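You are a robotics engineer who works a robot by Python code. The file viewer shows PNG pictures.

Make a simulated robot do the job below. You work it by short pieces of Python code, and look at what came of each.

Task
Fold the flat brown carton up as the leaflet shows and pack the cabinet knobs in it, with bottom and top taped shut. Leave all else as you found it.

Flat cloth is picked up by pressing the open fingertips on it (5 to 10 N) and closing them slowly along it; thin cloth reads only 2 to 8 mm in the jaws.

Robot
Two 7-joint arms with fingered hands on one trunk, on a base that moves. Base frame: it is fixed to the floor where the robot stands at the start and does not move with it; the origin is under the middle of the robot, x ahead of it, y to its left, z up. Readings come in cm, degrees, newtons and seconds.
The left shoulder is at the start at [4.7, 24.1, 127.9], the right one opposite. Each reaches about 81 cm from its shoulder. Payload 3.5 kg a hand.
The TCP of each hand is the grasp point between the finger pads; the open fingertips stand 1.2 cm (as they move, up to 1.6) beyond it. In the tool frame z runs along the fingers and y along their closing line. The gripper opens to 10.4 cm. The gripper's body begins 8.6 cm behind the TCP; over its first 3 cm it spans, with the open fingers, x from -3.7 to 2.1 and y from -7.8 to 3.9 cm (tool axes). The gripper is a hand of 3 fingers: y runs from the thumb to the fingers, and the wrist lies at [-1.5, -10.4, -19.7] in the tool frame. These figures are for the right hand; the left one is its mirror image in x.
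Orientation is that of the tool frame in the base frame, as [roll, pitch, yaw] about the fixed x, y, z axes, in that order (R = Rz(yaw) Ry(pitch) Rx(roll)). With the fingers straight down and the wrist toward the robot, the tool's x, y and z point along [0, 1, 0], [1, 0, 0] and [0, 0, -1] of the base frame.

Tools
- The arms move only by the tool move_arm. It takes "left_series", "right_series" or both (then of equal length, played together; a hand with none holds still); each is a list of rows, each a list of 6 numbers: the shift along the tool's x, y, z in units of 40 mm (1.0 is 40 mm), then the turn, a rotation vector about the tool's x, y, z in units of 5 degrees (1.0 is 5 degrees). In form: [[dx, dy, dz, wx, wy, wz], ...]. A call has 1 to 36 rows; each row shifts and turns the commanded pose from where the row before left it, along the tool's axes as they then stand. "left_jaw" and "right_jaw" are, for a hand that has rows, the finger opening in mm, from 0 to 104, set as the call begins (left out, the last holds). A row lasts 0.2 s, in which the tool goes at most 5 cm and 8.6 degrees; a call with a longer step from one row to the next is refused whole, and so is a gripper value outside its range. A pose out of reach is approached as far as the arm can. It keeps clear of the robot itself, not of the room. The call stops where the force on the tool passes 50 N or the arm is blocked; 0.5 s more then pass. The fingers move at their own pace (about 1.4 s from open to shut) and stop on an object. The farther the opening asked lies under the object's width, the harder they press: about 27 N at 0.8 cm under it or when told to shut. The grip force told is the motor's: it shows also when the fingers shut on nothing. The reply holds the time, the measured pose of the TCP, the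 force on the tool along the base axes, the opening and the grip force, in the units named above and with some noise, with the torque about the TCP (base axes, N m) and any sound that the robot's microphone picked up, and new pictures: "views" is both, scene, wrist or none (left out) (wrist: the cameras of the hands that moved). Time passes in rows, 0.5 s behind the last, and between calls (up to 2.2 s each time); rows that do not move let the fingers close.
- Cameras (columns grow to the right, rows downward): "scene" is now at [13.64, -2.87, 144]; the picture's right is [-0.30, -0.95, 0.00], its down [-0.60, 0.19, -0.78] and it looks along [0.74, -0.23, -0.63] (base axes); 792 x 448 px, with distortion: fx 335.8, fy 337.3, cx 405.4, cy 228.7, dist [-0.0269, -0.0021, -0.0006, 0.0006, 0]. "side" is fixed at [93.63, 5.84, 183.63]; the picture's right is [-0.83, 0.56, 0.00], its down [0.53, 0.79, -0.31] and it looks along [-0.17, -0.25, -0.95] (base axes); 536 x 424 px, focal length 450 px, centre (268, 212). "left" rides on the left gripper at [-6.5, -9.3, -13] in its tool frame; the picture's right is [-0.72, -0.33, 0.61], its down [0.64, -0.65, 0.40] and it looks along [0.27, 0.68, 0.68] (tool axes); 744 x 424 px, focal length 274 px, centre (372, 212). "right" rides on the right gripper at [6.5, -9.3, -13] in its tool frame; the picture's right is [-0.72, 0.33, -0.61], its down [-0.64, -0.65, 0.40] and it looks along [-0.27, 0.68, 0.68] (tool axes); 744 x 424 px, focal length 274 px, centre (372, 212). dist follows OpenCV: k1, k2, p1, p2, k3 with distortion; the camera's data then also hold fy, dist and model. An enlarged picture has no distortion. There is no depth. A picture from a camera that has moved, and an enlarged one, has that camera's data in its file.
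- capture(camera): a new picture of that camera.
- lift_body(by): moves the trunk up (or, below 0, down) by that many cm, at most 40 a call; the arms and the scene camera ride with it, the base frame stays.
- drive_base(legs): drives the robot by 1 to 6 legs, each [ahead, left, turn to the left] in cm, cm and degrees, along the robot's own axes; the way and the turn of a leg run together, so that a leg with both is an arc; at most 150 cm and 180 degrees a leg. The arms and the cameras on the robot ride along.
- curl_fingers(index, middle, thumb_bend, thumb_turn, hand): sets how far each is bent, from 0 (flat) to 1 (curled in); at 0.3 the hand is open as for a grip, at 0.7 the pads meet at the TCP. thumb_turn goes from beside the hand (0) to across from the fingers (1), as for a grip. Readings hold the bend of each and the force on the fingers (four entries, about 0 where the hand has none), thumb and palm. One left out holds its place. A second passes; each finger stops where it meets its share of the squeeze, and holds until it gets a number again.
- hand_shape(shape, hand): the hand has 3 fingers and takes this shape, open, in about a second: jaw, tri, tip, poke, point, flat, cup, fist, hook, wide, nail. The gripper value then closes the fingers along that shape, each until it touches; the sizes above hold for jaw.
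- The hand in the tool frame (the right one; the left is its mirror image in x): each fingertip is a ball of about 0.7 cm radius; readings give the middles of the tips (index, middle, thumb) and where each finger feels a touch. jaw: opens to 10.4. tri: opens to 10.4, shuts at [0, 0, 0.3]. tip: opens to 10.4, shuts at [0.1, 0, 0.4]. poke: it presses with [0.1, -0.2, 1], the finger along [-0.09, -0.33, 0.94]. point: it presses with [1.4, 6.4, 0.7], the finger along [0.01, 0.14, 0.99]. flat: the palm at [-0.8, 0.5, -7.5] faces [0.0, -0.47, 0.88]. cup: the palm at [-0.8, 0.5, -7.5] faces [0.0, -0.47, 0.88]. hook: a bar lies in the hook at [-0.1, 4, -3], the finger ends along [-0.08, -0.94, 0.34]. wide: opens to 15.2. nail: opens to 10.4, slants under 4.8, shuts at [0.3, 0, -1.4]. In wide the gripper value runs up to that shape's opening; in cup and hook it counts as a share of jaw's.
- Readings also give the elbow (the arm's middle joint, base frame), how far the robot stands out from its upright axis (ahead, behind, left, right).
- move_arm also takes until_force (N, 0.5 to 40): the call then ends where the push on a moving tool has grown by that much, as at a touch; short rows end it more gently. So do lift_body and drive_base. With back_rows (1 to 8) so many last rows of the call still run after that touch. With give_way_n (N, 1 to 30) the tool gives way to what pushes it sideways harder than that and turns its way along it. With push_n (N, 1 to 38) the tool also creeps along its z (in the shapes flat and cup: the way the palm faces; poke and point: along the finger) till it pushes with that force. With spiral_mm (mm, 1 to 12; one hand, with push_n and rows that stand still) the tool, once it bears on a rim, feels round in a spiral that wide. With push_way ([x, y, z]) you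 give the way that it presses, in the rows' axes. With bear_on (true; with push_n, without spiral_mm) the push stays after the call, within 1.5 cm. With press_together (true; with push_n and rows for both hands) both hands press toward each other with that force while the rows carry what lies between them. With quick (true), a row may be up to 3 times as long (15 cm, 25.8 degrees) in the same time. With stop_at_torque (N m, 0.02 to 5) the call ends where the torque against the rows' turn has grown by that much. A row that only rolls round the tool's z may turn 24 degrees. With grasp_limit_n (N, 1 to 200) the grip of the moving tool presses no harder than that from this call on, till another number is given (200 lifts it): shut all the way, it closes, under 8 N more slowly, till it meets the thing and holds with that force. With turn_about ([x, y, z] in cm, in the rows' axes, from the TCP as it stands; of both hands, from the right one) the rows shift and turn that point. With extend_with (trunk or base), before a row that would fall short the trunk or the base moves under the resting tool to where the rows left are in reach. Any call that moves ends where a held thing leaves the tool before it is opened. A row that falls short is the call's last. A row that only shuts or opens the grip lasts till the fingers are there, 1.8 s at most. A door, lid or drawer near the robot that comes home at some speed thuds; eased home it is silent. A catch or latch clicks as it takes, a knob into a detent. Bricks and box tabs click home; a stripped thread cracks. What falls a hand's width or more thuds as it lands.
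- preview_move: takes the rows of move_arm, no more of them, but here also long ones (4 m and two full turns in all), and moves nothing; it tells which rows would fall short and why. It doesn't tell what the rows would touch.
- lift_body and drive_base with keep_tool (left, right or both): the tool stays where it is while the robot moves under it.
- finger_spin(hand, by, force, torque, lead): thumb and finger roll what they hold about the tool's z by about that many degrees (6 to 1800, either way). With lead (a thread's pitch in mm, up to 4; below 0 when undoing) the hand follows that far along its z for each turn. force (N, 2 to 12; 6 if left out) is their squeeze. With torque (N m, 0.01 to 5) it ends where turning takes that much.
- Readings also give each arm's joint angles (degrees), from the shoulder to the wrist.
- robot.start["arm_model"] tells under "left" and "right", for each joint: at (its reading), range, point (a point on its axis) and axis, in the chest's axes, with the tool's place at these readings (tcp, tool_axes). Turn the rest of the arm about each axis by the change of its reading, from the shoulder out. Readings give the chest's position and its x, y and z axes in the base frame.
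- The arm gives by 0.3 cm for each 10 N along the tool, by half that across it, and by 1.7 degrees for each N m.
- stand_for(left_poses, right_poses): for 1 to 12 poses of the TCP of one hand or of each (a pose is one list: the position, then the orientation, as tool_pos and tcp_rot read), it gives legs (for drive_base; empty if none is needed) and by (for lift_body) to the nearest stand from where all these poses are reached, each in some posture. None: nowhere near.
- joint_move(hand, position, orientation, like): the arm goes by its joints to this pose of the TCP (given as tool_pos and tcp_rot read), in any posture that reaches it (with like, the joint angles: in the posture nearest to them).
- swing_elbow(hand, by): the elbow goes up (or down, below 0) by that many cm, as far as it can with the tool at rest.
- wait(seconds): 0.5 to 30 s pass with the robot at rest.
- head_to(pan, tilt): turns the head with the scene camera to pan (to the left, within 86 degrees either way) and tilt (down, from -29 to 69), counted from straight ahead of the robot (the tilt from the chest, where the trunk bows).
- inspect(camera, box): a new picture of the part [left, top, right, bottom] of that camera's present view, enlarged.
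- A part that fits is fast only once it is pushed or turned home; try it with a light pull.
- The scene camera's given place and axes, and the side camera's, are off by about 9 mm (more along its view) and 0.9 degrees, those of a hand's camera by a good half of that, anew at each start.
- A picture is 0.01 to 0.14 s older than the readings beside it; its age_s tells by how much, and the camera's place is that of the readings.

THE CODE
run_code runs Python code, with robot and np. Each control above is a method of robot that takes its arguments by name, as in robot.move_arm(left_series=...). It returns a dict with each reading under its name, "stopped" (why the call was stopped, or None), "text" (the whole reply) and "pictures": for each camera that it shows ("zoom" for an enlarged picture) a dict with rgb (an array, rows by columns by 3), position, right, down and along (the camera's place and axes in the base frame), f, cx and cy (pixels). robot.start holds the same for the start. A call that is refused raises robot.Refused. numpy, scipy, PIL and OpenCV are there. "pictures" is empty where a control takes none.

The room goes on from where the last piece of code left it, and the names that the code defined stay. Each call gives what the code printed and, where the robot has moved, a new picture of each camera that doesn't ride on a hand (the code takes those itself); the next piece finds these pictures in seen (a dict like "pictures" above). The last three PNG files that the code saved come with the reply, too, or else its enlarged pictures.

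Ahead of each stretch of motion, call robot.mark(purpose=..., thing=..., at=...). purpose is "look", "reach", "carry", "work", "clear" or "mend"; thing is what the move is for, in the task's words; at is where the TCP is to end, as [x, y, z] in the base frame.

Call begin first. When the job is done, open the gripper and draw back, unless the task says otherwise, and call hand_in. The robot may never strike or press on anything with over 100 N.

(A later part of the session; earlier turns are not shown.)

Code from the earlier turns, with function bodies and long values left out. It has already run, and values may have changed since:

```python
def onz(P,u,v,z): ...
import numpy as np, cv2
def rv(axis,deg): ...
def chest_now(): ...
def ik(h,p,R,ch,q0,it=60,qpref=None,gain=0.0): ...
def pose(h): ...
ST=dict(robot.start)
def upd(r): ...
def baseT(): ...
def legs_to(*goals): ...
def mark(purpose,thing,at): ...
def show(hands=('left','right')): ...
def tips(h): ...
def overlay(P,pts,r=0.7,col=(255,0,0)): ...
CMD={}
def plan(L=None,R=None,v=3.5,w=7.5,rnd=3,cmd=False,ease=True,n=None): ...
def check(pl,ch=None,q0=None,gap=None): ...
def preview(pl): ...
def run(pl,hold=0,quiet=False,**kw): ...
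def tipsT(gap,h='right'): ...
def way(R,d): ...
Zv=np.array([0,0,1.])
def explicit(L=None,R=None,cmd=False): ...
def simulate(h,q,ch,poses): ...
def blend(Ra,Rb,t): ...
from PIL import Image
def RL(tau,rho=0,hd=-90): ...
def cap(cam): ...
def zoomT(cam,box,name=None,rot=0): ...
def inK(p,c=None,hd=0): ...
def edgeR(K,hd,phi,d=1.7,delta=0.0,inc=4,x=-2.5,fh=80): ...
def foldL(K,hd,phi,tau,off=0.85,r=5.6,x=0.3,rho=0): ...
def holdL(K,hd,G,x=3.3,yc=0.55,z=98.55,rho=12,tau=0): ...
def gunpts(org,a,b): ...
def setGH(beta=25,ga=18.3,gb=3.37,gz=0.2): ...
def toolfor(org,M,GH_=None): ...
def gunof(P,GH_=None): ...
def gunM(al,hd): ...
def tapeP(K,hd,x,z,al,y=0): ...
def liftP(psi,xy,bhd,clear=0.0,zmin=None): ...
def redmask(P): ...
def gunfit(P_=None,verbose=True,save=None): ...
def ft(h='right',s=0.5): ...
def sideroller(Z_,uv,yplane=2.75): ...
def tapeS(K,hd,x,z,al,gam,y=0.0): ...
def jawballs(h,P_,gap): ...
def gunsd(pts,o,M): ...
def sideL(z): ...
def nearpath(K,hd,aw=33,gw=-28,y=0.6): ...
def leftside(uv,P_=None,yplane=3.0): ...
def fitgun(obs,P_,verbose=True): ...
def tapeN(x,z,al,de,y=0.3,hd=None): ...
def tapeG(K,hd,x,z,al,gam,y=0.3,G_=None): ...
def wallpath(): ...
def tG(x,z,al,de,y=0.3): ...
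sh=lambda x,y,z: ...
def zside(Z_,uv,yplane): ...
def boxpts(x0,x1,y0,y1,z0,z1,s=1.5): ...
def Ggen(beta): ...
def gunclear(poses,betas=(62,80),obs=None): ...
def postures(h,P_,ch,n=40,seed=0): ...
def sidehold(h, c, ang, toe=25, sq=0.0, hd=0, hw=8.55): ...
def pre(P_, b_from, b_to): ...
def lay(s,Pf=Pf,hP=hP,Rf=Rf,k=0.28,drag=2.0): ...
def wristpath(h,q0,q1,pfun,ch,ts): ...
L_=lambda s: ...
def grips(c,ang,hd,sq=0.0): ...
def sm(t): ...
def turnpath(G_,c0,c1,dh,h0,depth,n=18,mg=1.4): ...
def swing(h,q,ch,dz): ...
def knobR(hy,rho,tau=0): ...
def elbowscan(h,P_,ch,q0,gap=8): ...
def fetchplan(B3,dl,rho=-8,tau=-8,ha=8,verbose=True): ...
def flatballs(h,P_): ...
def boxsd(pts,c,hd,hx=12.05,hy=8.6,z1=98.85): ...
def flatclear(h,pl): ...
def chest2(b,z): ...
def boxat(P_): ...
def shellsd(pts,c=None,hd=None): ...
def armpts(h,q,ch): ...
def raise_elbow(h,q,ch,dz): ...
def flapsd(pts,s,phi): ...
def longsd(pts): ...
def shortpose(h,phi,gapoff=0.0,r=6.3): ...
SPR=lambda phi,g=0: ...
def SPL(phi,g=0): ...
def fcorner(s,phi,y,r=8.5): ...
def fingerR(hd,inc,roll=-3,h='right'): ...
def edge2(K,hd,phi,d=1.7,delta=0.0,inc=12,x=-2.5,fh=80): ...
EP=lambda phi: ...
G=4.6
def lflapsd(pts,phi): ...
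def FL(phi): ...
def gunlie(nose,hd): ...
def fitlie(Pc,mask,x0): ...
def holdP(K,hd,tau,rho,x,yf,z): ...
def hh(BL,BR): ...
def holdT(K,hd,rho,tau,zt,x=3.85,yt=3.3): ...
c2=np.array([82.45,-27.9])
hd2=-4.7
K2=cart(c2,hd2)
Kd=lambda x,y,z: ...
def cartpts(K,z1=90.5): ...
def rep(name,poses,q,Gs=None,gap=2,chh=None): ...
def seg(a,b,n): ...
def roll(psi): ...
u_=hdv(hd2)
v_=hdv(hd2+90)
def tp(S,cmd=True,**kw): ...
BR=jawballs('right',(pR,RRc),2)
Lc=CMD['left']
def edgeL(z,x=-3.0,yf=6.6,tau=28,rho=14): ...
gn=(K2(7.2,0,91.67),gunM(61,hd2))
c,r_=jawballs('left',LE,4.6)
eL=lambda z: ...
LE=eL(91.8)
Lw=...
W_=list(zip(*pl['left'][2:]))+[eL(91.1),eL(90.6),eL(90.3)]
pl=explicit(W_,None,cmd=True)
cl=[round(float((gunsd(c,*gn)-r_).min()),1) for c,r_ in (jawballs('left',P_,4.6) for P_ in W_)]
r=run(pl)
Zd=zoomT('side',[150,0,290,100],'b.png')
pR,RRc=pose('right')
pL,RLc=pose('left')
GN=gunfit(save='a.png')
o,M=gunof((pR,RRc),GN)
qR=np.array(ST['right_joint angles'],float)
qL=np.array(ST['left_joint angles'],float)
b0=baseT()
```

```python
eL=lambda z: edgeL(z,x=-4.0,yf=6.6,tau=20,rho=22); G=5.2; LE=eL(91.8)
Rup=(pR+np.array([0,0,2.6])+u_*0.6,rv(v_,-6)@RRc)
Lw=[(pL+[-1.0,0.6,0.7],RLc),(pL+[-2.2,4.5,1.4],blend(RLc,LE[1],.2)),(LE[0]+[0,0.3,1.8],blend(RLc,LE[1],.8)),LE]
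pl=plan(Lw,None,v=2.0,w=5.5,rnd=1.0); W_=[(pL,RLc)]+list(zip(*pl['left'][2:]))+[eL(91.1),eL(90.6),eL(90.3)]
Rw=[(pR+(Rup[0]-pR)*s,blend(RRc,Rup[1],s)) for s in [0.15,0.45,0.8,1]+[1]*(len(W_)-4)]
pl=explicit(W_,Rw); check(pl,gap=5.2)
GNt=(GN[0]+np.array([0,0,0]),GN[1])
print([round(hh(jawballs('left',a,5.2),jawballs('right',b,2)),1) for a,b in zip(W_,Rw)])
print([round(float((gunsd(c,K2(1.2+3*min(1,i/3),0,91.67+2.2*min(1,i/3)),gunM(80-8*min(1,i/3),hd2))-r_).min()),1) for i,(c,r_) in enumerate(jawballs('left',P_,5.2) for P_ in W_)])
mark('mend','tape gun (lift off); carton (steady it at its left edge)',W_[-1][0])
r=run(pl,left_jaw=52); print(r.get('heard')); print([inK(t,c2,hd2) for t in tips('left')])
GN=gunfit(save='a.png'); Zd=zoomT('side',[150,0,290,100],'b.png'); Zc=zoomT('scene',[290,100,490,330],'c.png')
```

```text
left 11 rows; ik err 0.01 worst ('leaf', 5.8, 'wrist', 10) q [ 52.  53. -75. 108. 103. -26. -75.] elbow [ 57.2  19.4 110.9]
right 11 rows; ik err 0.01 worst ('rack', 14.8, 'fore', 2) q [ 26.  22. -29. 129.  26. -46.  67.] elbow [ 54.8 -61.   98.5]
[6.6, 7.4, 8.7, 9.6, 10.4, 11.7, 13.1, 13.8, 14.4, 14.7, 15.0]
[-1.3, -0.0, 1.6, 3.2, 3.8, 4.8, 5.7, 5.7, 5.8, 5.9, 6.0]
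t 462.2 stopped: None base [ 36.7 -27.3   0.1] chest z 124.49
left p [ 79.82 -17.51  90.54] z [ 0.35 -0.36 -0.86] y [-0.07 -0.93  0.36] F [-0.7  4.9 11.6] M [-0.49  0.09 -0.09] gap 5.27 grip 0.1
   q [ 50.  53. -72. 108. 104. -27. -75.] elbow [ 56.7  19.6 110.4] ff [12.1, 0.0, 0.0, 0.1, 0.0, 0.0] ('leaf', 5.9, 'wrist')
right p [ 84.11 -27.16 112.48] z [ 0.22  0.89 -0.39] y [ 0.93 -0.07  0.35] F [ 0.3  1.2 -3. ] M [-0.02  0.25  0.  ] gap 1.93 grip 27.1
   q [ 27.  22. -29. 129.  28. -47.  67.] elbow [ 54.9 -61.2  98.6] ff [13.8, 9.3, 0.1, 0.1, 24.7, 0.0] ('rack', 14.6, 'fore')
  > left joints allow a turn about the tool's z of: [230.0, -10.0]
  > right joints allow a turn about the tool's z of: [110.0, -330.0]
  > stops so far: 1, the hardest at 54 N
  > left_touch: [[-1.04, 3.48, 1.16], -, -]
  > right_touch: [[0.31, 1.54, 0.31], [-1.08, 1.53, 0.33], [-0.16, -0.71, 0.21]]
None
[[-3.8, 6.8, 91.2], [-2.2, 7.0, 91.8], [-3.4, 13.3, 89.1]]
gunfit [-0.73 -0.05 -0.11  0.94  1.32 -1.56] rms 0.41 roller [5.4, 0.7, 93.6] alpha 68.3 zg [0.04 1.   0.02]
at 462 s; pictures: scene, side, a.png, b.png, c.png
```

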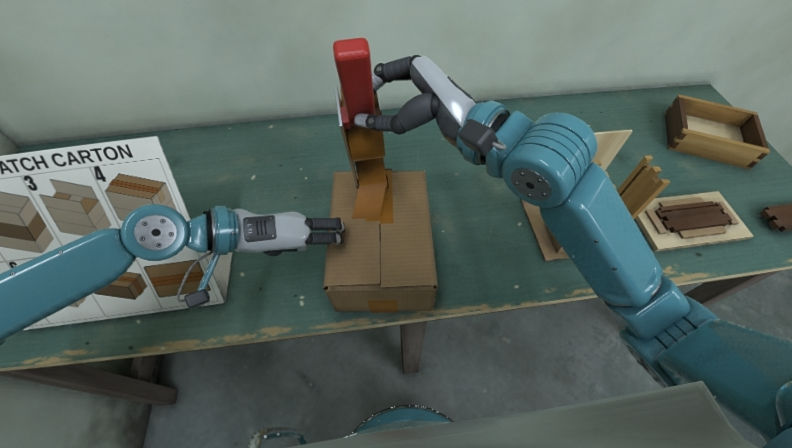

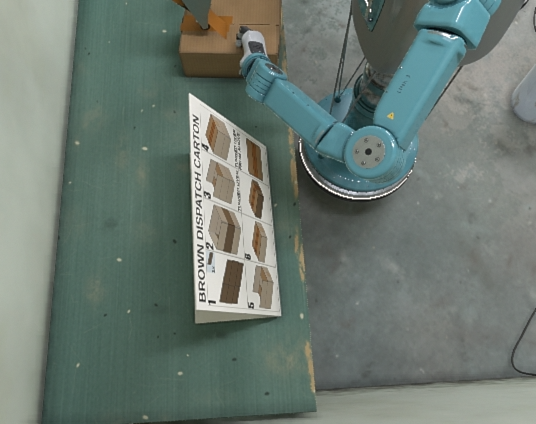

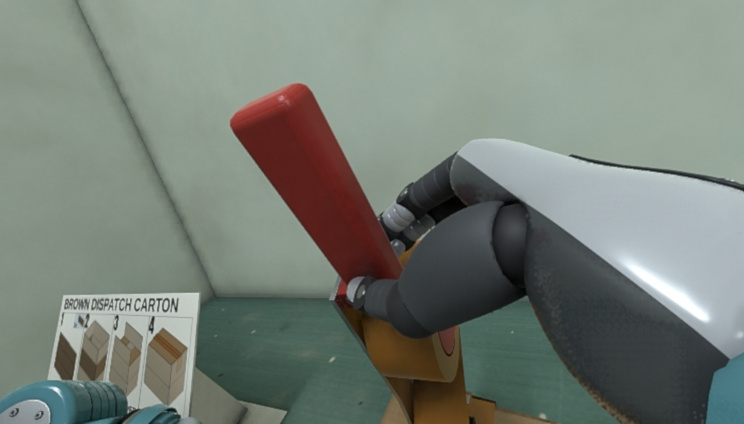

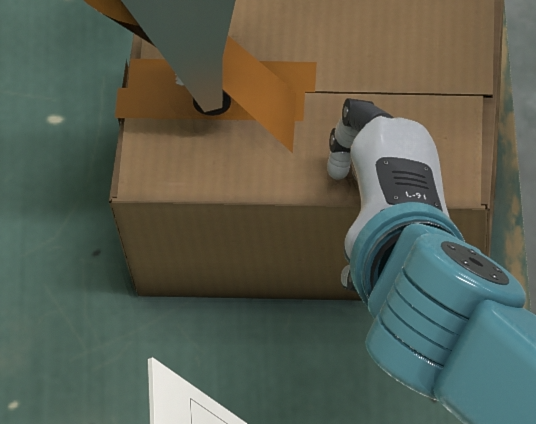

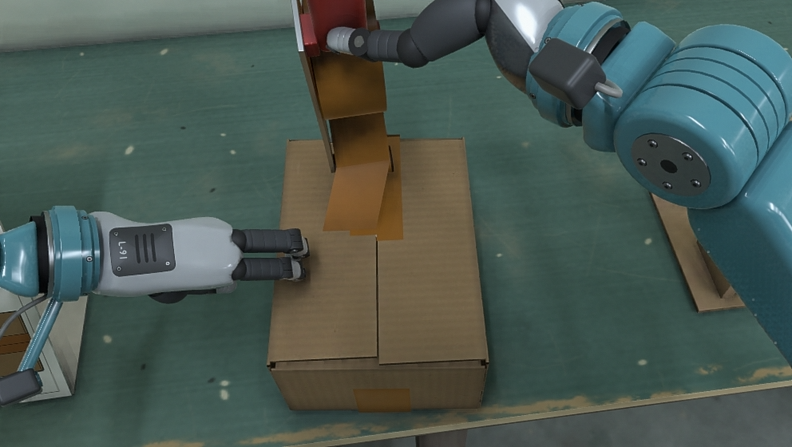

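```python
B4=(19.0,-25.9,-2); print(legs_to(B4))
mark('work','top seam (stand back for the near half)',pose('right')[0])
r=upd(robot.drive_base(legs=legs_to(B4),keep_tool='both')); show(); print(r.get('heard'))
GN=gunfit(save='a.png'); Zd=zoomT('side',[150,0,290,100],'b.png'); Zc=zoomT('scene',[290,40,490,270],'c.png')
```

```text
[[-17.8, 1.1, -2.1]]
t 466.6 stopped: None base [ 18.9 -25.6  -1.9] chest z 124.4
left p [ 79.77 -17.56  90.55] z [ 0.35 -0.36 -0.86] y [-0.08 -0.93  0.36] F [0.7 3.  9.8] M [-0.36  0.06  0.01] gap 5.23 grip 0.0
   q [  62.   27.  -62.   56.  119.  -51. -100.] elbow [ 49.5   8.9 109.4] ff [9.8, 0.1, 0.0, 0.0, 0.0, 0.0] ('leaf', 5.8, 'wrist')
right p [ 84.14 -27.32 112.53] z [ 0.23  0.89 -0.39] y [ 0.93 -0.08  0.35] F [ 0.1 -0.  -4.8] M [0.05 0.19 0.04] gap 2.02 grip 27.1
   q [ 56.  17. -39.  80.  60. -28.  43.] elbow [ 47.4 -58.  107.2] ff [16.1, 7.3, 0.0, 0.0, 24.5, 0.0] ('rack', 18.9, 'wrist')
  > stops so far: 1, the hardest at 54 N
  > left_touch: [[-0.92, 3.6, 1.29], -, -]
  > right_touch: [[0.72, 1.4, 0.28], [-1.09, 1.4, 0.42], [0.03, -0.8, 0.27]]
None
gunfit [-0.53 -0.11  0.07  1.23  1.02  0.44] rms 0.37 roller [4.8, 0.7, 93.7] alpha 70.2 zg [0.06 1.   0.01]
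at 467 s; pictures: scene, side, a.png, b.png, c.png
```

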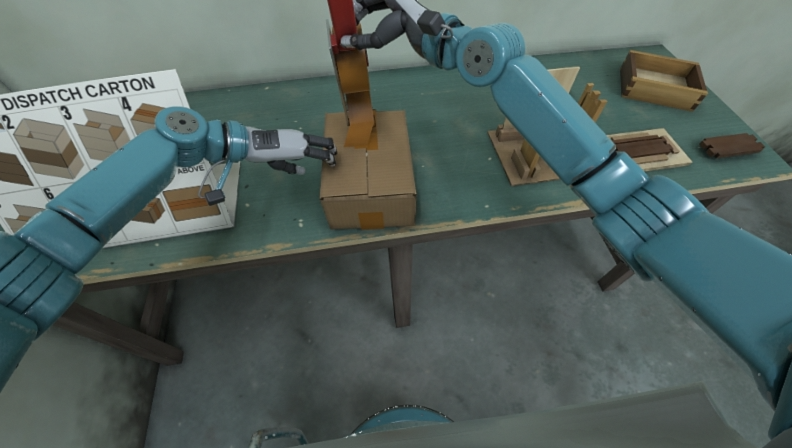

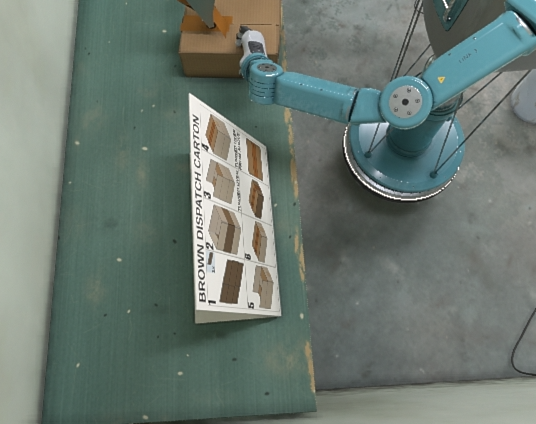

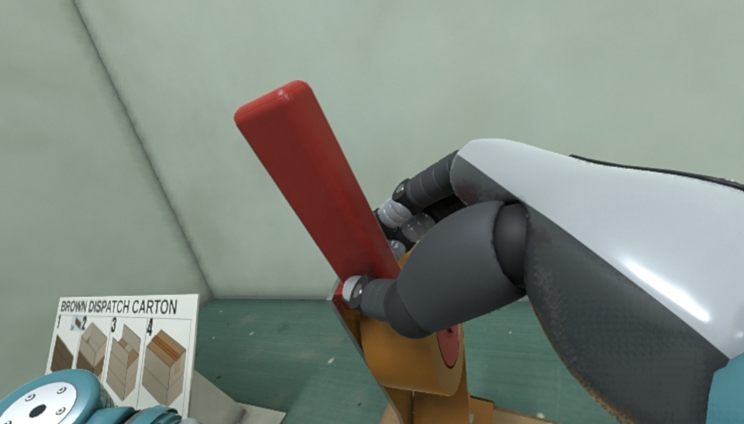

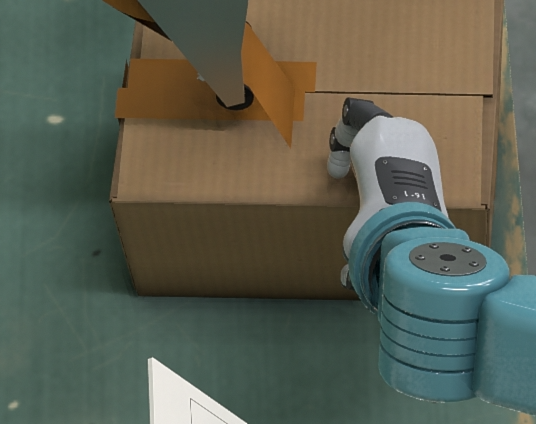

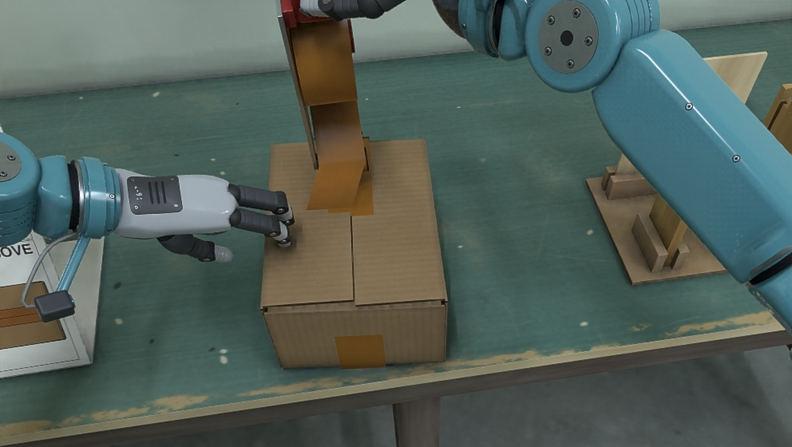

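```python
S=[(4.7,93.7,67,0,.6),(4.4,93.5,62,0,.5),(4.0,93.2,56,0,.4),(3.6,92.8,50,0.5,.3),(3.2,92.4,45,3,.2),(3.0,92.1,43,7,.15),(2.8,91.95,42,12,.15),(2.5,91.9,42,16.5,.15),(1.9,91.9,42,20,.15),(0.8,91.9,42,21.5,.15)]
S+=[(x,91.9,np.interp(x,[-9,0],[39,42]),22,.15) for x in (-0.7,-2.4,-4.1,-5.8,-7.3,-8.4,-9.0)]
BL=jawballs('left',pose('left'),5.2); ch=chest_now(); W_=[tapeS(K2,hd2,*s) for s in S]
rep('trail',W_,np.array(ST['right_joint angles'],float),[(K2(s[0],s[4],s[1]),gunM(s[2],hd2)) for s in S]); pl=explicit(None,W_); preview(pl)
mark('work','top seam (tape along the top)',W_[-1][0])
r=run(pl); print(r.get('heard')); show(('left',))
GN=gunfit(save='a.png'); Zd=zoomT('side',[170,0,310,100],'b.png'); Zc=zoomT('scene',[290,60,490,290],'c.png')
```

```text
trail [  7.  17. -28. 130.  27. -32.  45.] {'step': 7, 'margin': 14, 'err': 0.0, 'min6': 7, 'worst': ('rack', 18.8, 'wrist')} {'hands': 10.2, 'hand-carton': 14.4, 'gun-left': 2.3, 'gun-rack': 31.3, 'gun-carton': 0.1}
every row is in reach
right fingertips at the last pose, as now bent (base frame): [[40.9, -53.3, 107.6], [41.2, -54.5, 106.2], [38.7, -52.3, 105.6]]
t 470.4 stopped: None base [ 18.9 -25.6  -1.9] chest z 124.4
right p [ 61.03 -25.7  106.34] z [ 0.29  0.89 -0.36] y [ 0.86 -0.07  0.5 ] F [0.3 0.9 2.1] M [ 0.02 -0.66  0.07] gap 1.88 grip 27.0
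   q [  7.  17. -28. 130.  27. -31.  44.] elbow [ 26.4 -57.6  95. ] ff [16.8, 15.8, 0.1, 0.0, 30.1, 0.0] ('table', 27.0, 'thumb')
  > right joints allow a turn about the tool's z of: [30.0, -300.0]
  > heard: rip, rip, rip
  > stops so far: 1, the hardest at 54 N
  > left_touch: [[-0.94, 3.47, 1.21], -, -]
  > right_touch: [[0.45, 1.03, 0.17], [-1.36, 1.7, 0.71], [-0.45, -1.03, 0.27]]
rip, rip, rip
t 470.4 stopped: None base [ 18.9 -25.6  -1.9] chest z 124.4
left p [ 79.74 -17.57  90.58] z [ 0.35 -0.36 -0.86] y [-0.08 -0.93  0.36] F [-0.6  0.2  0.8] M [-0.02 -0.    0.  ] gap 5.2 grip 0.1
   q [  61.   27.  -61.   56.  119.  -51. -100.] elbow [ 49.6   9.  109.6] ff [1.3, 0.0, 0.0, 0.1, 0.1, 0.1] ('leaf', 5.8, 'wrist')
  > right joints allow a turn about the tool's z of: [30.0, -300.0]
  > heard: rip, rip, rip
  > stops so far: 1, the hardest at 54 N
  > left_touch: [[-0.94, 3.47, 1.21], -, -]
  > right_touch: [[0.45, 1.03, 0.17], [-1.36, 1.7, 0.71], [-0.45, -1.03, 0.27]]
gunfit [ -0.65   0.56  -0.1  -15.23   3.54 -18.19] rms 4.19 roller [-8.2, 1.0, 92.5] alpha 36.8 zg [0.12 0.99 0.12]
at 470 s; pictures: scene, side, a.png, b.png, c.png
```

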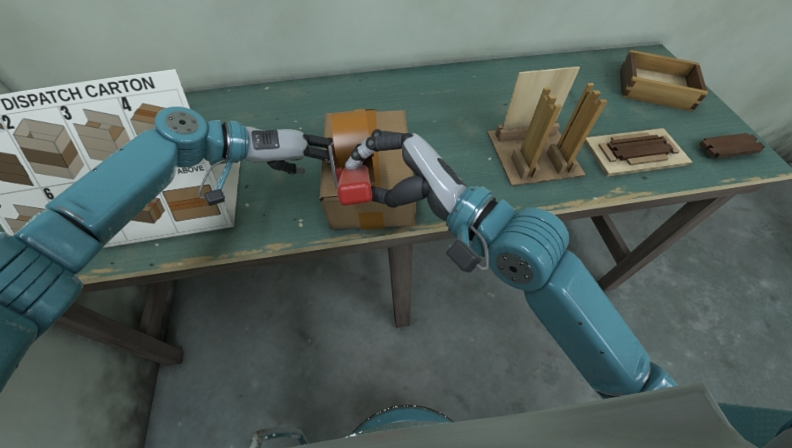

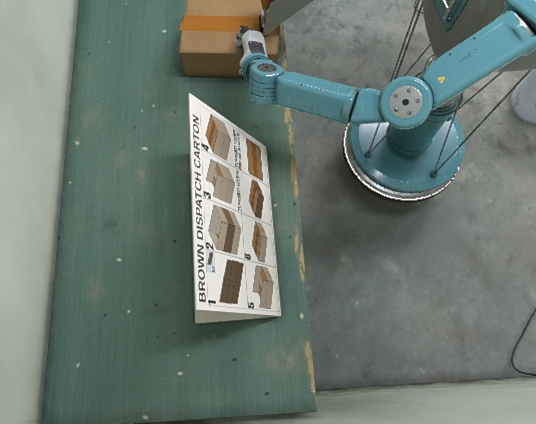

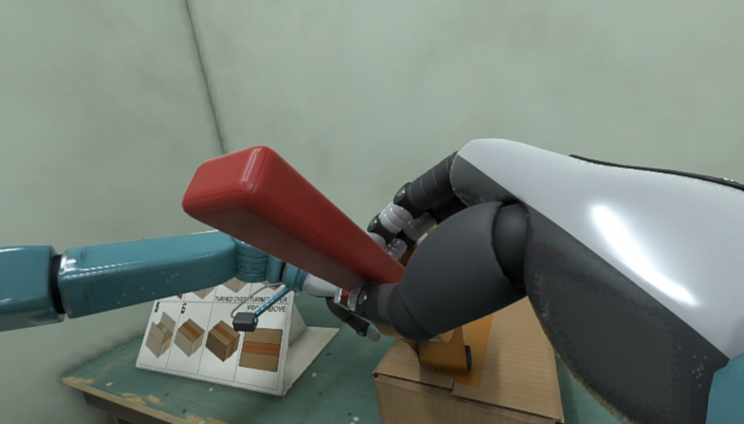

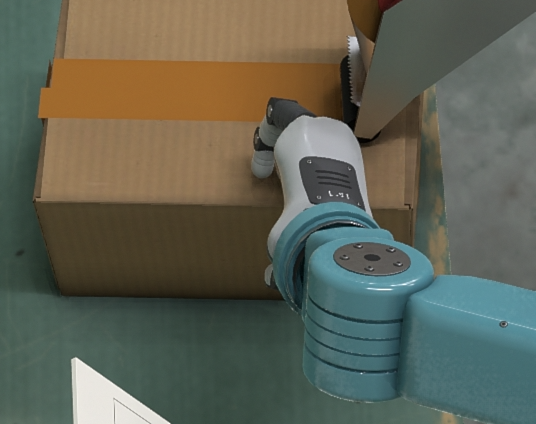

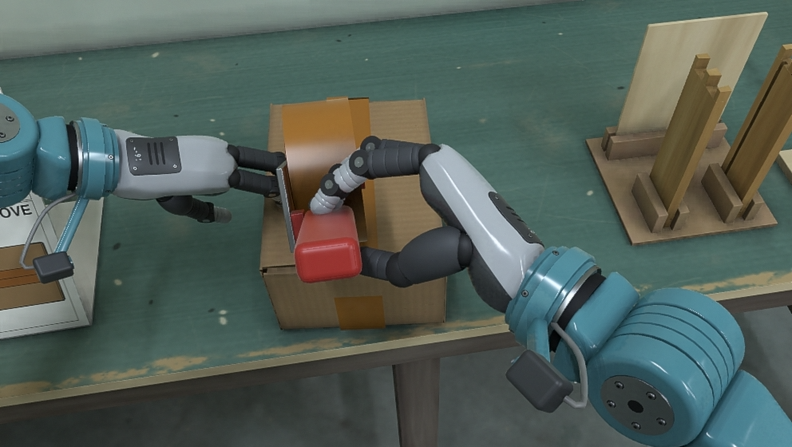

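```python
Zr=zoomT('right',[360,300,580,424],'a.png'); Zd2=zoomT('side',[240,0,300,48],'b.png')
print([inK(t,c2,hd2) for t in tips('left')],ST['left_fingertips'])
print('roller plate end',inK(onz(Zd,368,128,91.67),c2,hd2),'near left corner',inK(onz(Zd,413,206,90.3),c2,hd2),'far left',inK(onz(Zd,34,202,90.3),c2,hd2))
```

```text
[[-3.9, 6.8, 91.3], [-2.3, 7.0, 91.8], [-3.5, 13.2, 89.1]] [[-0.55, 3.33, 0.38], [1.16, 3.34, 0.44], [-0.01, -3.44, 0.26]]
roller plate end [-8.9, 3.6, 91.7] near left corner [-11.9, 8.4, 90.3] far left [12.4, 8.6, 90.3]
at 470 s; pictures: a.png, b.png
```

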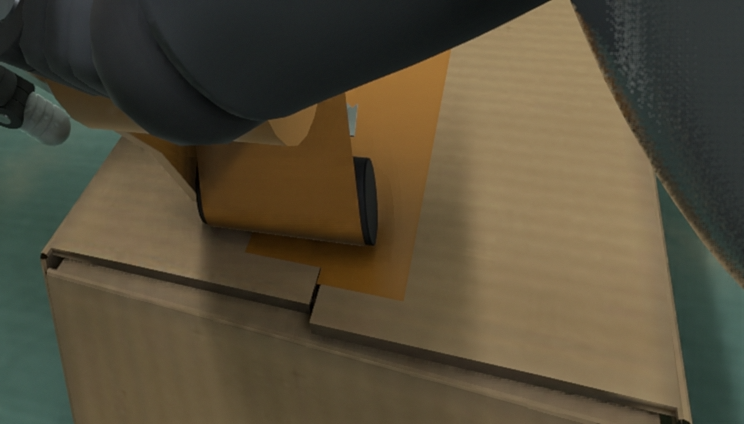

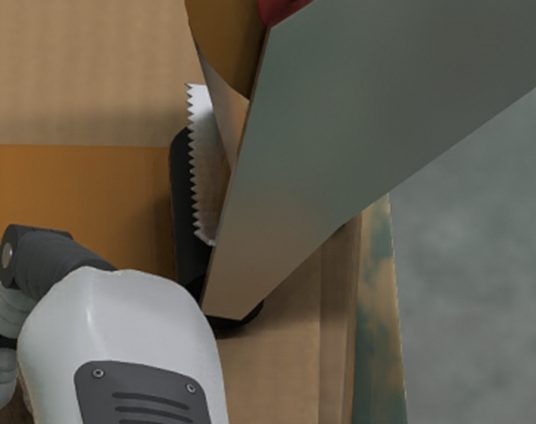

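```python
S=[(-9.5,91.9,38,22,0),(-10.3,91.9,36,22,-.15),(-11.0,91.9,32,21.5,-.3),(-11.35,91.9,27,20,-.4),(-11.4,91.9,22,17,-.4),(-11.4,91.9,17,13.5,-.4),(-11.4,91.9,12,10,-.4),(-11.4,91.9,8,6,-.4),(-11.4,91.9,5,2,-.4),(-11.4,91.9,4,0,-.4)]
W_=[tapeS(K2,hd2,*s) for s in S]; pL,RLc=pose('left')
rep('edge',W_,np.array(ST['right_joint angles'],float),[(K2(s[0],s[4]+1,s[1]),gunM(s[2],hd2)) for s in S])
pl=explicit([(pL+[0,0,-min(0.55,0.2*(i+1))],RLc) for i in range(len(S))],W_,cmd='right'); preview(pl)
mark('work','top seam (tape to the front edge)',W_[-1][0])
r=run(pl); print(r.get('heard'))
GN=gunfit(); Zr=zoomT('right',[330,290,570,424],'a.png'); Zd=zoomT('side',[220,0,340,90],'b.png'); Zc=zoomT('scene',[290,120,490,350],'c.png')
```

```text
edge [  4.  27. -48.  96.   4.  51.  20.] {'step': 13, 'margin': 12, 'err': 0.0, 'min6': 6, 'worst': ('table', 19.6, 'wrist')} {'hands': 15.8, 'hand-carton': 16.5, 'gun-left': 3.0, 'gun-rack': 33.3, 'gun-carton': 0.1}
every row is in reach
left fingertips at the last pose, as now bent (base frame): [[57.7, -58.1, 90.6], [59.1, -58.8, 91.2], [61.8, -53.2, 88.5]]
right fingertips at the last pose, as now bent (base frame): [[32.3, -48.2, 97.8], [33.2, -49.5, 98.5], [32.7, -48.9, 94.9]]
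t 472.9 stopped: None base [ 18.9 -25.6  -1.9] chest z 124.4
left p [ 79.73 -17.54  90.5 ] z [ 0.35 -0.37 -0.86] y [-0.08 -0.93  0.37] F [-0.8  2.8  8.5] M [-0.33  0.05 -0.06] gap 5.24 grip 0.0
   q [  61.   27.  -61.   56.  119.  -51. -101.] elbow [ 49.2   9.  109.1] ff [8.4, 0.0, 0.0, 0.0, 0.1, 0.0] ('leaf', 5.6, 'wrist')
right p [ 52.38 -25.55  96.52] z [ 0.49  0.87 -0.03] y [ 0.06 -0.    1.  ] F [ 0.8 -0.4 -0.8] M [-0.06 -0.33 -0.02] gap 1.72 grip 27.4
   q [  4.  26. -48.  96.   3.  52.  21.] elbow [ 24.5 -61.2  96.1] ff [15.8, 6.0, 0.0, 0.0, 22.6, 0.1] ('table', 19.5, 'wrist')
  > left joints allow a turn about the tool's z of: [40.0, -40.0]
  > right joints allow a turn about the tool's z of: [60.0, -190.0]
  > stops so far: 1, the hardest at 54 N
  > left_touch: [[-0.95, 3.5, 1.19], -, -]
  > right_touch: [[0.52, 1.29, 0.28], [-1.0, 1.27, 0.31], [0.77, -0.92, 0.2]]
None
gunfit [ -0.05   0.04  -0.45   0.23   0.16 -22.74] rms 4.72 roller [-11.8, -0.6, 98.8] alpha -17.0 zg [ 0.09  0.98 -0.17]
at 473 s; pictures: scene, side, a.png, b.png, c.png
```

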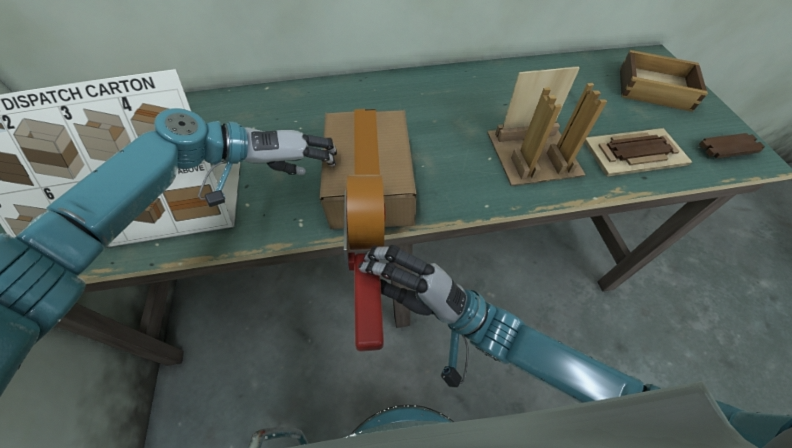

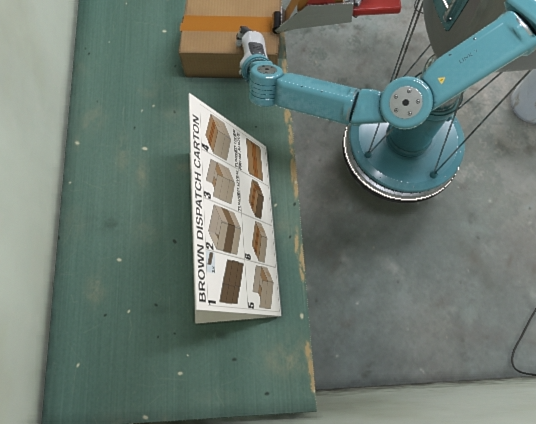

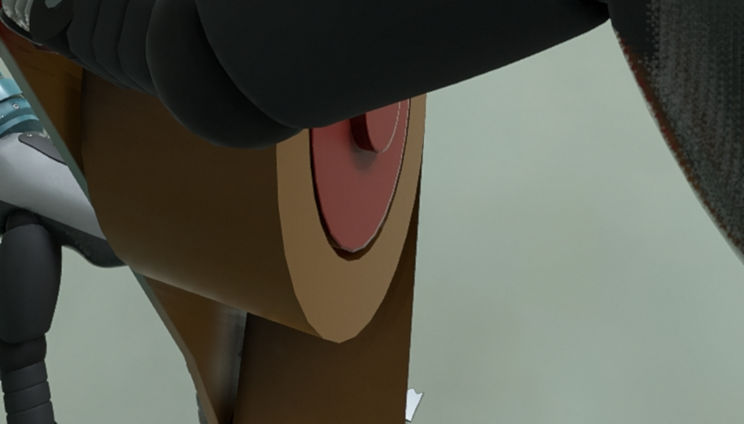

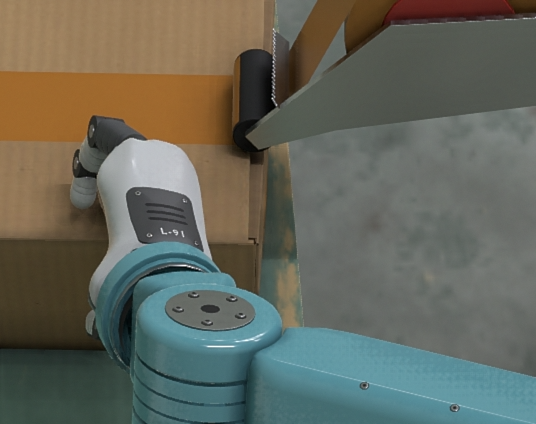

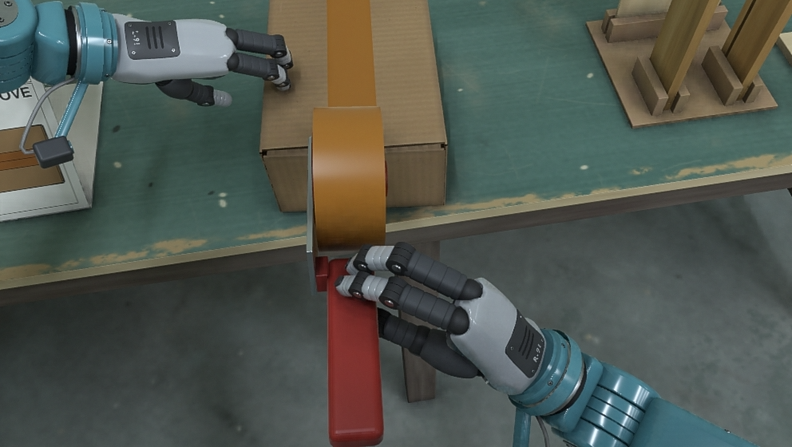

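```python
r=tp([(-11.45,91.9,3.5,-3,-.4),(-11.5,91.9,3,-7,-.3),(-11.55,91.9,2.5,-11,-.3),(-11.6,91.9,2,-13.5,-.3),(-11.6,91.9,2,-13.5,-.3)]); print(r.get('heard'))
Zd=zoomT('side',[220,0,420,90],'b.png'); Zc=zoomT('scene',[290,120,490,350],'c.png'); Pr=cap('right'); Image.fromarray(Pr['rgb']).save('a.png')
```

```text
t 474.2 stopped: None base [ 18.9 -25.6  -1.9] chest z 124.4
right p [ 52.15 -25.39  95.68] z [0.49 0.87 0.08] y [-0.19  0.01  0.98] F [ 0.3  0.1 -1.5] M [ 0.02  0.01 -0.06] gap 1.87 grip 26.8
   q [  8.  23. -48.  86.  -4.  65.  14.] elbow [ 26.1 -59.9  95.8] ff [17.0, 4.8, 0.0, 0.0, 24.1, 0.0] ('table', 16.8, 'wrist')
  > right joints allow a turn about the tool's z of: [110.0, -170.0]
  > stops so far: 1, the hardest at 54 N
  > left_touch: [[-0.96, 3.46, 1.26], -, -]
  > right_touch: [[0.35, 1.52, 0.27], [-1.01, 1.05, 0.2], [0.67, -0.71, 0.23]]
None
at 474 s; pictures: scene, side, b.png, c.png, a.png
```

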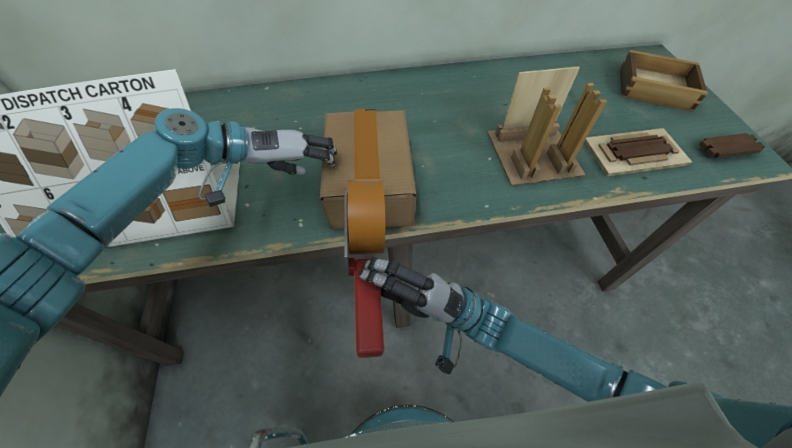

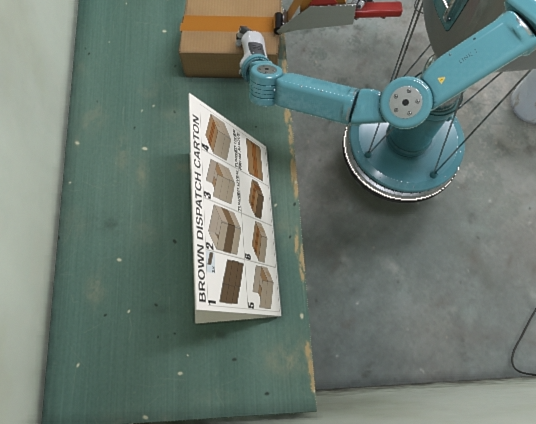

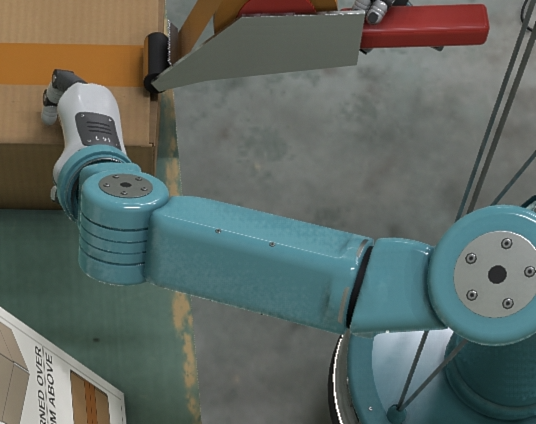

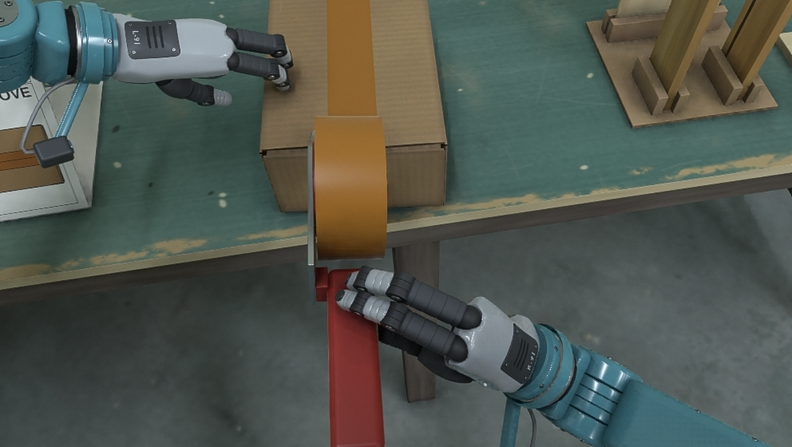

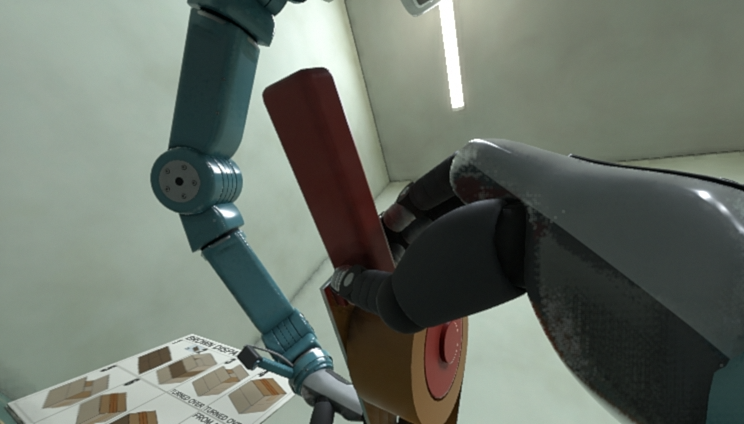

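```python
r=tp([(-11.65,91.9,1.5,-17,-.3),(-11.7,91.9,1,-21,-.3),(-11.75,91.9,1,-24,-.3),(-11.75,91.9,1,-24,-.3),(-11.75,91.9,1,-24,-.3)]); print(r.get('heard'),r['right_mean force'])
Zd=zoomT('side',[250,0,420,60],'b.png'); Zc=zoomT('scene',[290,140,490,370],'c.png'); GN=gunfit(save='a.png')
```

```text
t 475.7 stopped: None base [ 18.9 -25.6  -1.9] chest z 124.4
right p [ 51.94 -25.44  95.43] z [0.47 0.87 0.16] y [-0.37  0.03  0.93] F [-0.2 -0.6 -4.5] M [0.02 0.32 0.  ] gap 1.86 grip 27.2
   q [ 12.  21. -49.  80.  -8.  73.   9.] elbow [ 28.  -59.   95.8] ff [21.1, 5.1, 0.0, 0.0, 30.6, 0.0] ('table', 14.6, 'wrist')
  > right joints allow a turn about the tool's z of: [130.0, -170.0]
  > stops so far: 1, the hardest at 54 N
  > left_touch: [[-0.99, 3.5, 1.23], -, -]
  > right_touch: [[0.49, 1.61, 0.25], [-1.04, 1.05, 0.19], [0.63, -0.69, 0.17]]
None [0.12, -0.04, -4.18]
Traceback (most recent call last):
  File "code286", line 3, in <module>
    Zd=zoomT('side',[250,0,420,60],'b.png'); Zc=zoomT('scene',[290,140,490,370],'c.png'); GN=gunfit(save='a.png')
                                                                                             ~~~~~~^^^^^^^^^^^^^^
  File "code144", line 13, in gunfit
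    n,lab,st,ce=cv2.connectedComponentsWithStats(m); k=1+np.argmax(st[1:,4]); m=(lab==k).astype('u1')
                                                         ~~~~~~~~~^^^^^^^^^^
ValueError: attempt to get argmax of an empty sequence
at 476 s; pictures: scene, side, b.png, c.png
```

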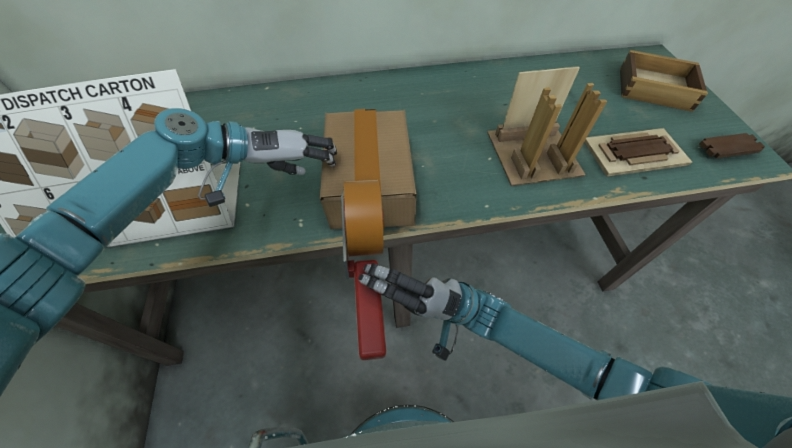

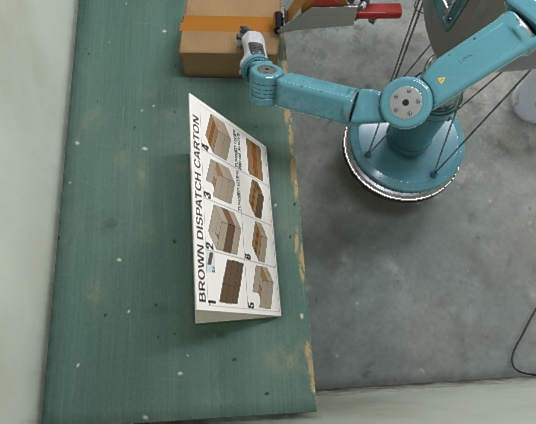

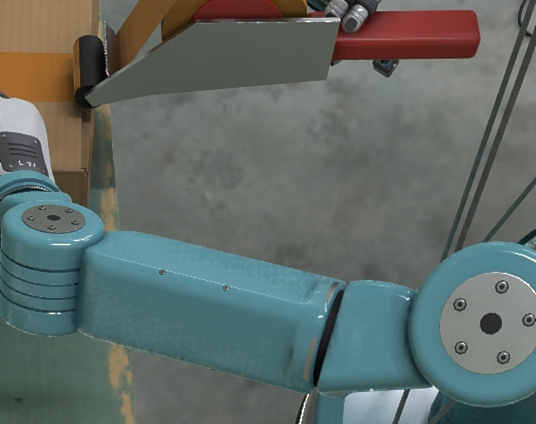

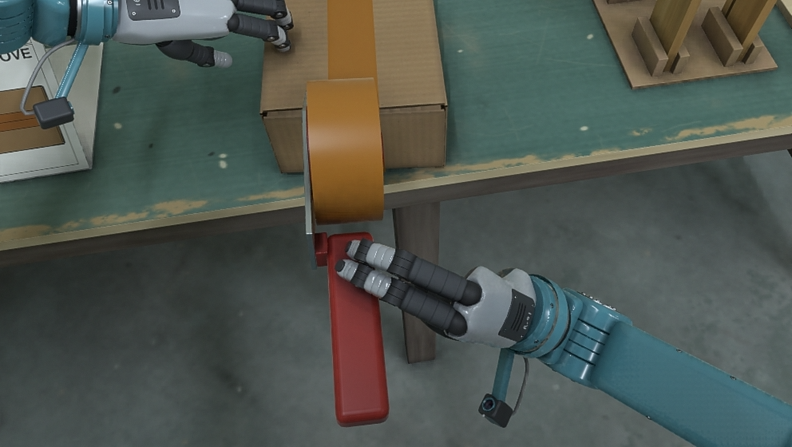

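```python
P_=pose('right')
obs=[(Zd,(87,97),(0,0,2.8),0.15),(Zd,(91,47),(0,0,-2.8),0.25),(Zc,(361,414),(28.8,4.37,0.3),0.2),(Zd,(478,36),(29,4.2,1.6),0.3),(Zc,(349,235),(16.4,4.37,0.3),0.25),(Zc,(343,78),(7.5,10.45,0),0.4)]
GN=fitgun(obs,P_); o,M=gunof(P_,GN); print(np.round((P_[0]-o)@M,2), 'heading',np.degrees(np.arctan2(-M[1,0],-M[0,0])))
print(inK(onz(Zd,87,97,92),c2,hd2),inK(onz(Zd,90,172,90.3),c2,hd2))
overlay(Zd,[o+M@np.array(g_) for g_ in ((0,0,2.8),(0,0,-2.8),(29,4.37,1.8),(16.4,4.37,1.8))],0.15).save('b.png'); overlay(Zc,[o+M@np.array(g_) for g_ in ((29,4.37,1.8),(29,4.37,-1.2),(16.4,4.37,1.8),(16.4,4.37,-1.2),(10.2,11.2,2.4),(10.2,11.2,-2.4))],0.15).save('c.png')
```

```text
fit [-0.32 -0.03  0.32  2.51  0.91 22.06] res [ 2.   0.3 -0.6 -0.6  0.3 -1.3  0.1  1.5  0.1 -1.2  0.8  0.3]
roller [-11.9, 1.0, 92.5] alpha -1.0 zg in K [-0.04  0.99  0.12]
[18.71  3.26  0.05] heading -2.646153726243475
[-11.7, 3.0, 92.0] [-12.0, 8.6, 90.3]
at 476 s; pictures: b.png, c.png
```

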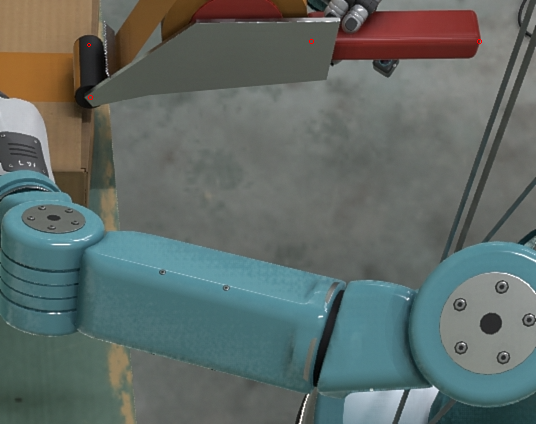

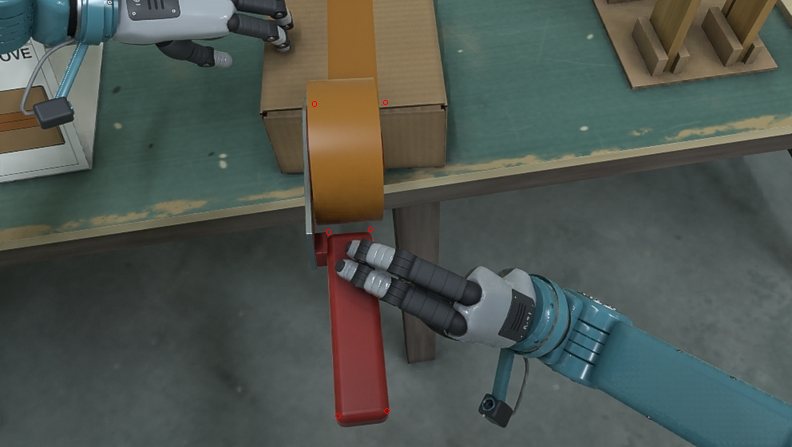

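```python
pR,RRc=pose('right'); pL,RLc=pose('left')
D=[(-0.5,-0.15,-0.15),(-1.2,-0.4,-0.6),(-1.7,-0.6,-1.3),(-1.8,-0.75,-2.0),(-1.6,-0.8,-2.4),(-1.45,-0.8,-2.45)]
Rw=[(pR+u_*a+v_*b+Zv*c,RRc) for a,b,c in D]
mark('work','top seam (tape: front end wall)',Rw[-1][0]+[0,0,-5])
r=run(explicit([(pL+[0,0,-min(0.3,0.1*(i+1))],RLc) for i in range(len(D))],Rw)); print(r.get('heard'))
pR,RRc=pose('right')
r=run(explicit(None,[(pR,rv(v_,-a)@RRc) for a in (0,0,0.7,1.5,2.3,3,3,3)]),push_n=5,push_way=way(RRc,u_)); print(r.get('heard'),r.get('right_mean force')); show(('left',))
Zd=zoomT('side',[250,0,420,60],'b.png'); Zc=zoomT('scene',[290,140,490,370],'c.png'); Image.fromarray(cap('left')['rgb']).save('a.png')
```

```text
t 477.2 stopped: None base [ 18.9 -25.6  -1.9] chest z 124.4
left p [ 79.81 -17.54  90.37] z [ 0.35 -0.38 -0.86] y [-0.08 -0.92  0.38] F [-1.1  2.3 11.6] M [-0.45  0.09 -0.03] gap 5.24 grip 0.0
   q [  61.   27.  -60.   55.  120.  -51. -101.] elbow [ 49.6   8.8 109.3] ff [11.9, 0.0, 0.0, 0.0, 0.0, 0.0] ('leaf', 5.5, 'wrist')
right p [ 50.45 -26.3   92.98] z [0.47 0.87 0.16] y [-0.38  0.03  0.92] F [ 0.6  0.4 -4.4] M [-0.04  0.22 -0.06] gap 1.89 grip 26.8
   q [ 11.  21. -49.  75.  -9.  79.   7.] elbow [ 27.6 -58.9  95.5] ff [13.1, 8.0, 0.1, 0.0, 24.6, 0.1] ('table', 15.6, 'wrist')
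  > left joints allow a turn about the tool's z of: [40.0, -40.0]
  > right joints allow a turn about the tool's z of: [140.0, -330.0]
  > heard: snap
  > stops so far: 1, the hardest at 54 N
  > left_touch: [[-0.94, 3.46, 1.21], -, -]
  > right_touch: [[0.6, 1.23, 0.26], [-1.15, 1.54, 0.32], [-0.42, -0.89, 0.33]]
snap
t 479.1 stopped: None base [ 18.9 -25.6  -1.9] chest z 124.45
right p [ 51.84 -26.32  93.07] z [0.45 0.87 0.19] y [-0.43  0.03  0.9 ] F [ 0.3 -0.1 -3.2] M [0.04 0.23 0.03] gap 1.92 grip 26.4
   q [ 14.  19. -49.  71. -10.  82.   6.] elbow [ 28.9 -58.   95.7] ff [17.3, 6.2, 0.0, 0.0, 27.4, 0.0] ('table', 13.6, 'wrist')
  > right joints allow a turn about the tool's z of: [140.0, -330.0]
  > stops so far: 1, the hardest at 54 N
  > left_touch: [[-0.95, 3.53, 1.27], -, -]
  > right_touch: [[0.66, 1.46, 0.3], [-1.0, 1.3, 0.34], [0.12, -0.92, 0.33]]
None [-0.3, 0.01, -4.62]
t 479.1 stopped: None base [ 18.9 -25.6  -1.9] chest z 124.45
left p [ 79.79 -17.55  90.4 ] z [ 0.35 -0.38 -0.86] y [-0.08 -0.92  0.38] F [-0.8  2.8 12.4] M [-0.46  0.11 -0.07] gap 5.25 grip 0.0
   q [  61.   27.  -60.   55.  120.  -51. -101.] elbow [ 49.6   8.8 109.3] ff [12.4, 0.0, 0.1, 0.0, 0.0, 0.0] ('leaf', 5.6, 'wrist')
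  > right joints allow a turn about the tool's z of: [140.0, -330.0]
  > stops so far: 1, the hardest at 54 N
  > left_touch: [[-0.95, 3.53, 1.27], -, -]
  > right_touch: [[0.66, 1.46, 0.3], [-1.0, 1.3, 0.34], [0.12, -0.92, 0.33]]
at 479 s; pictures: scene, side, b.png, c.png, a.png
```

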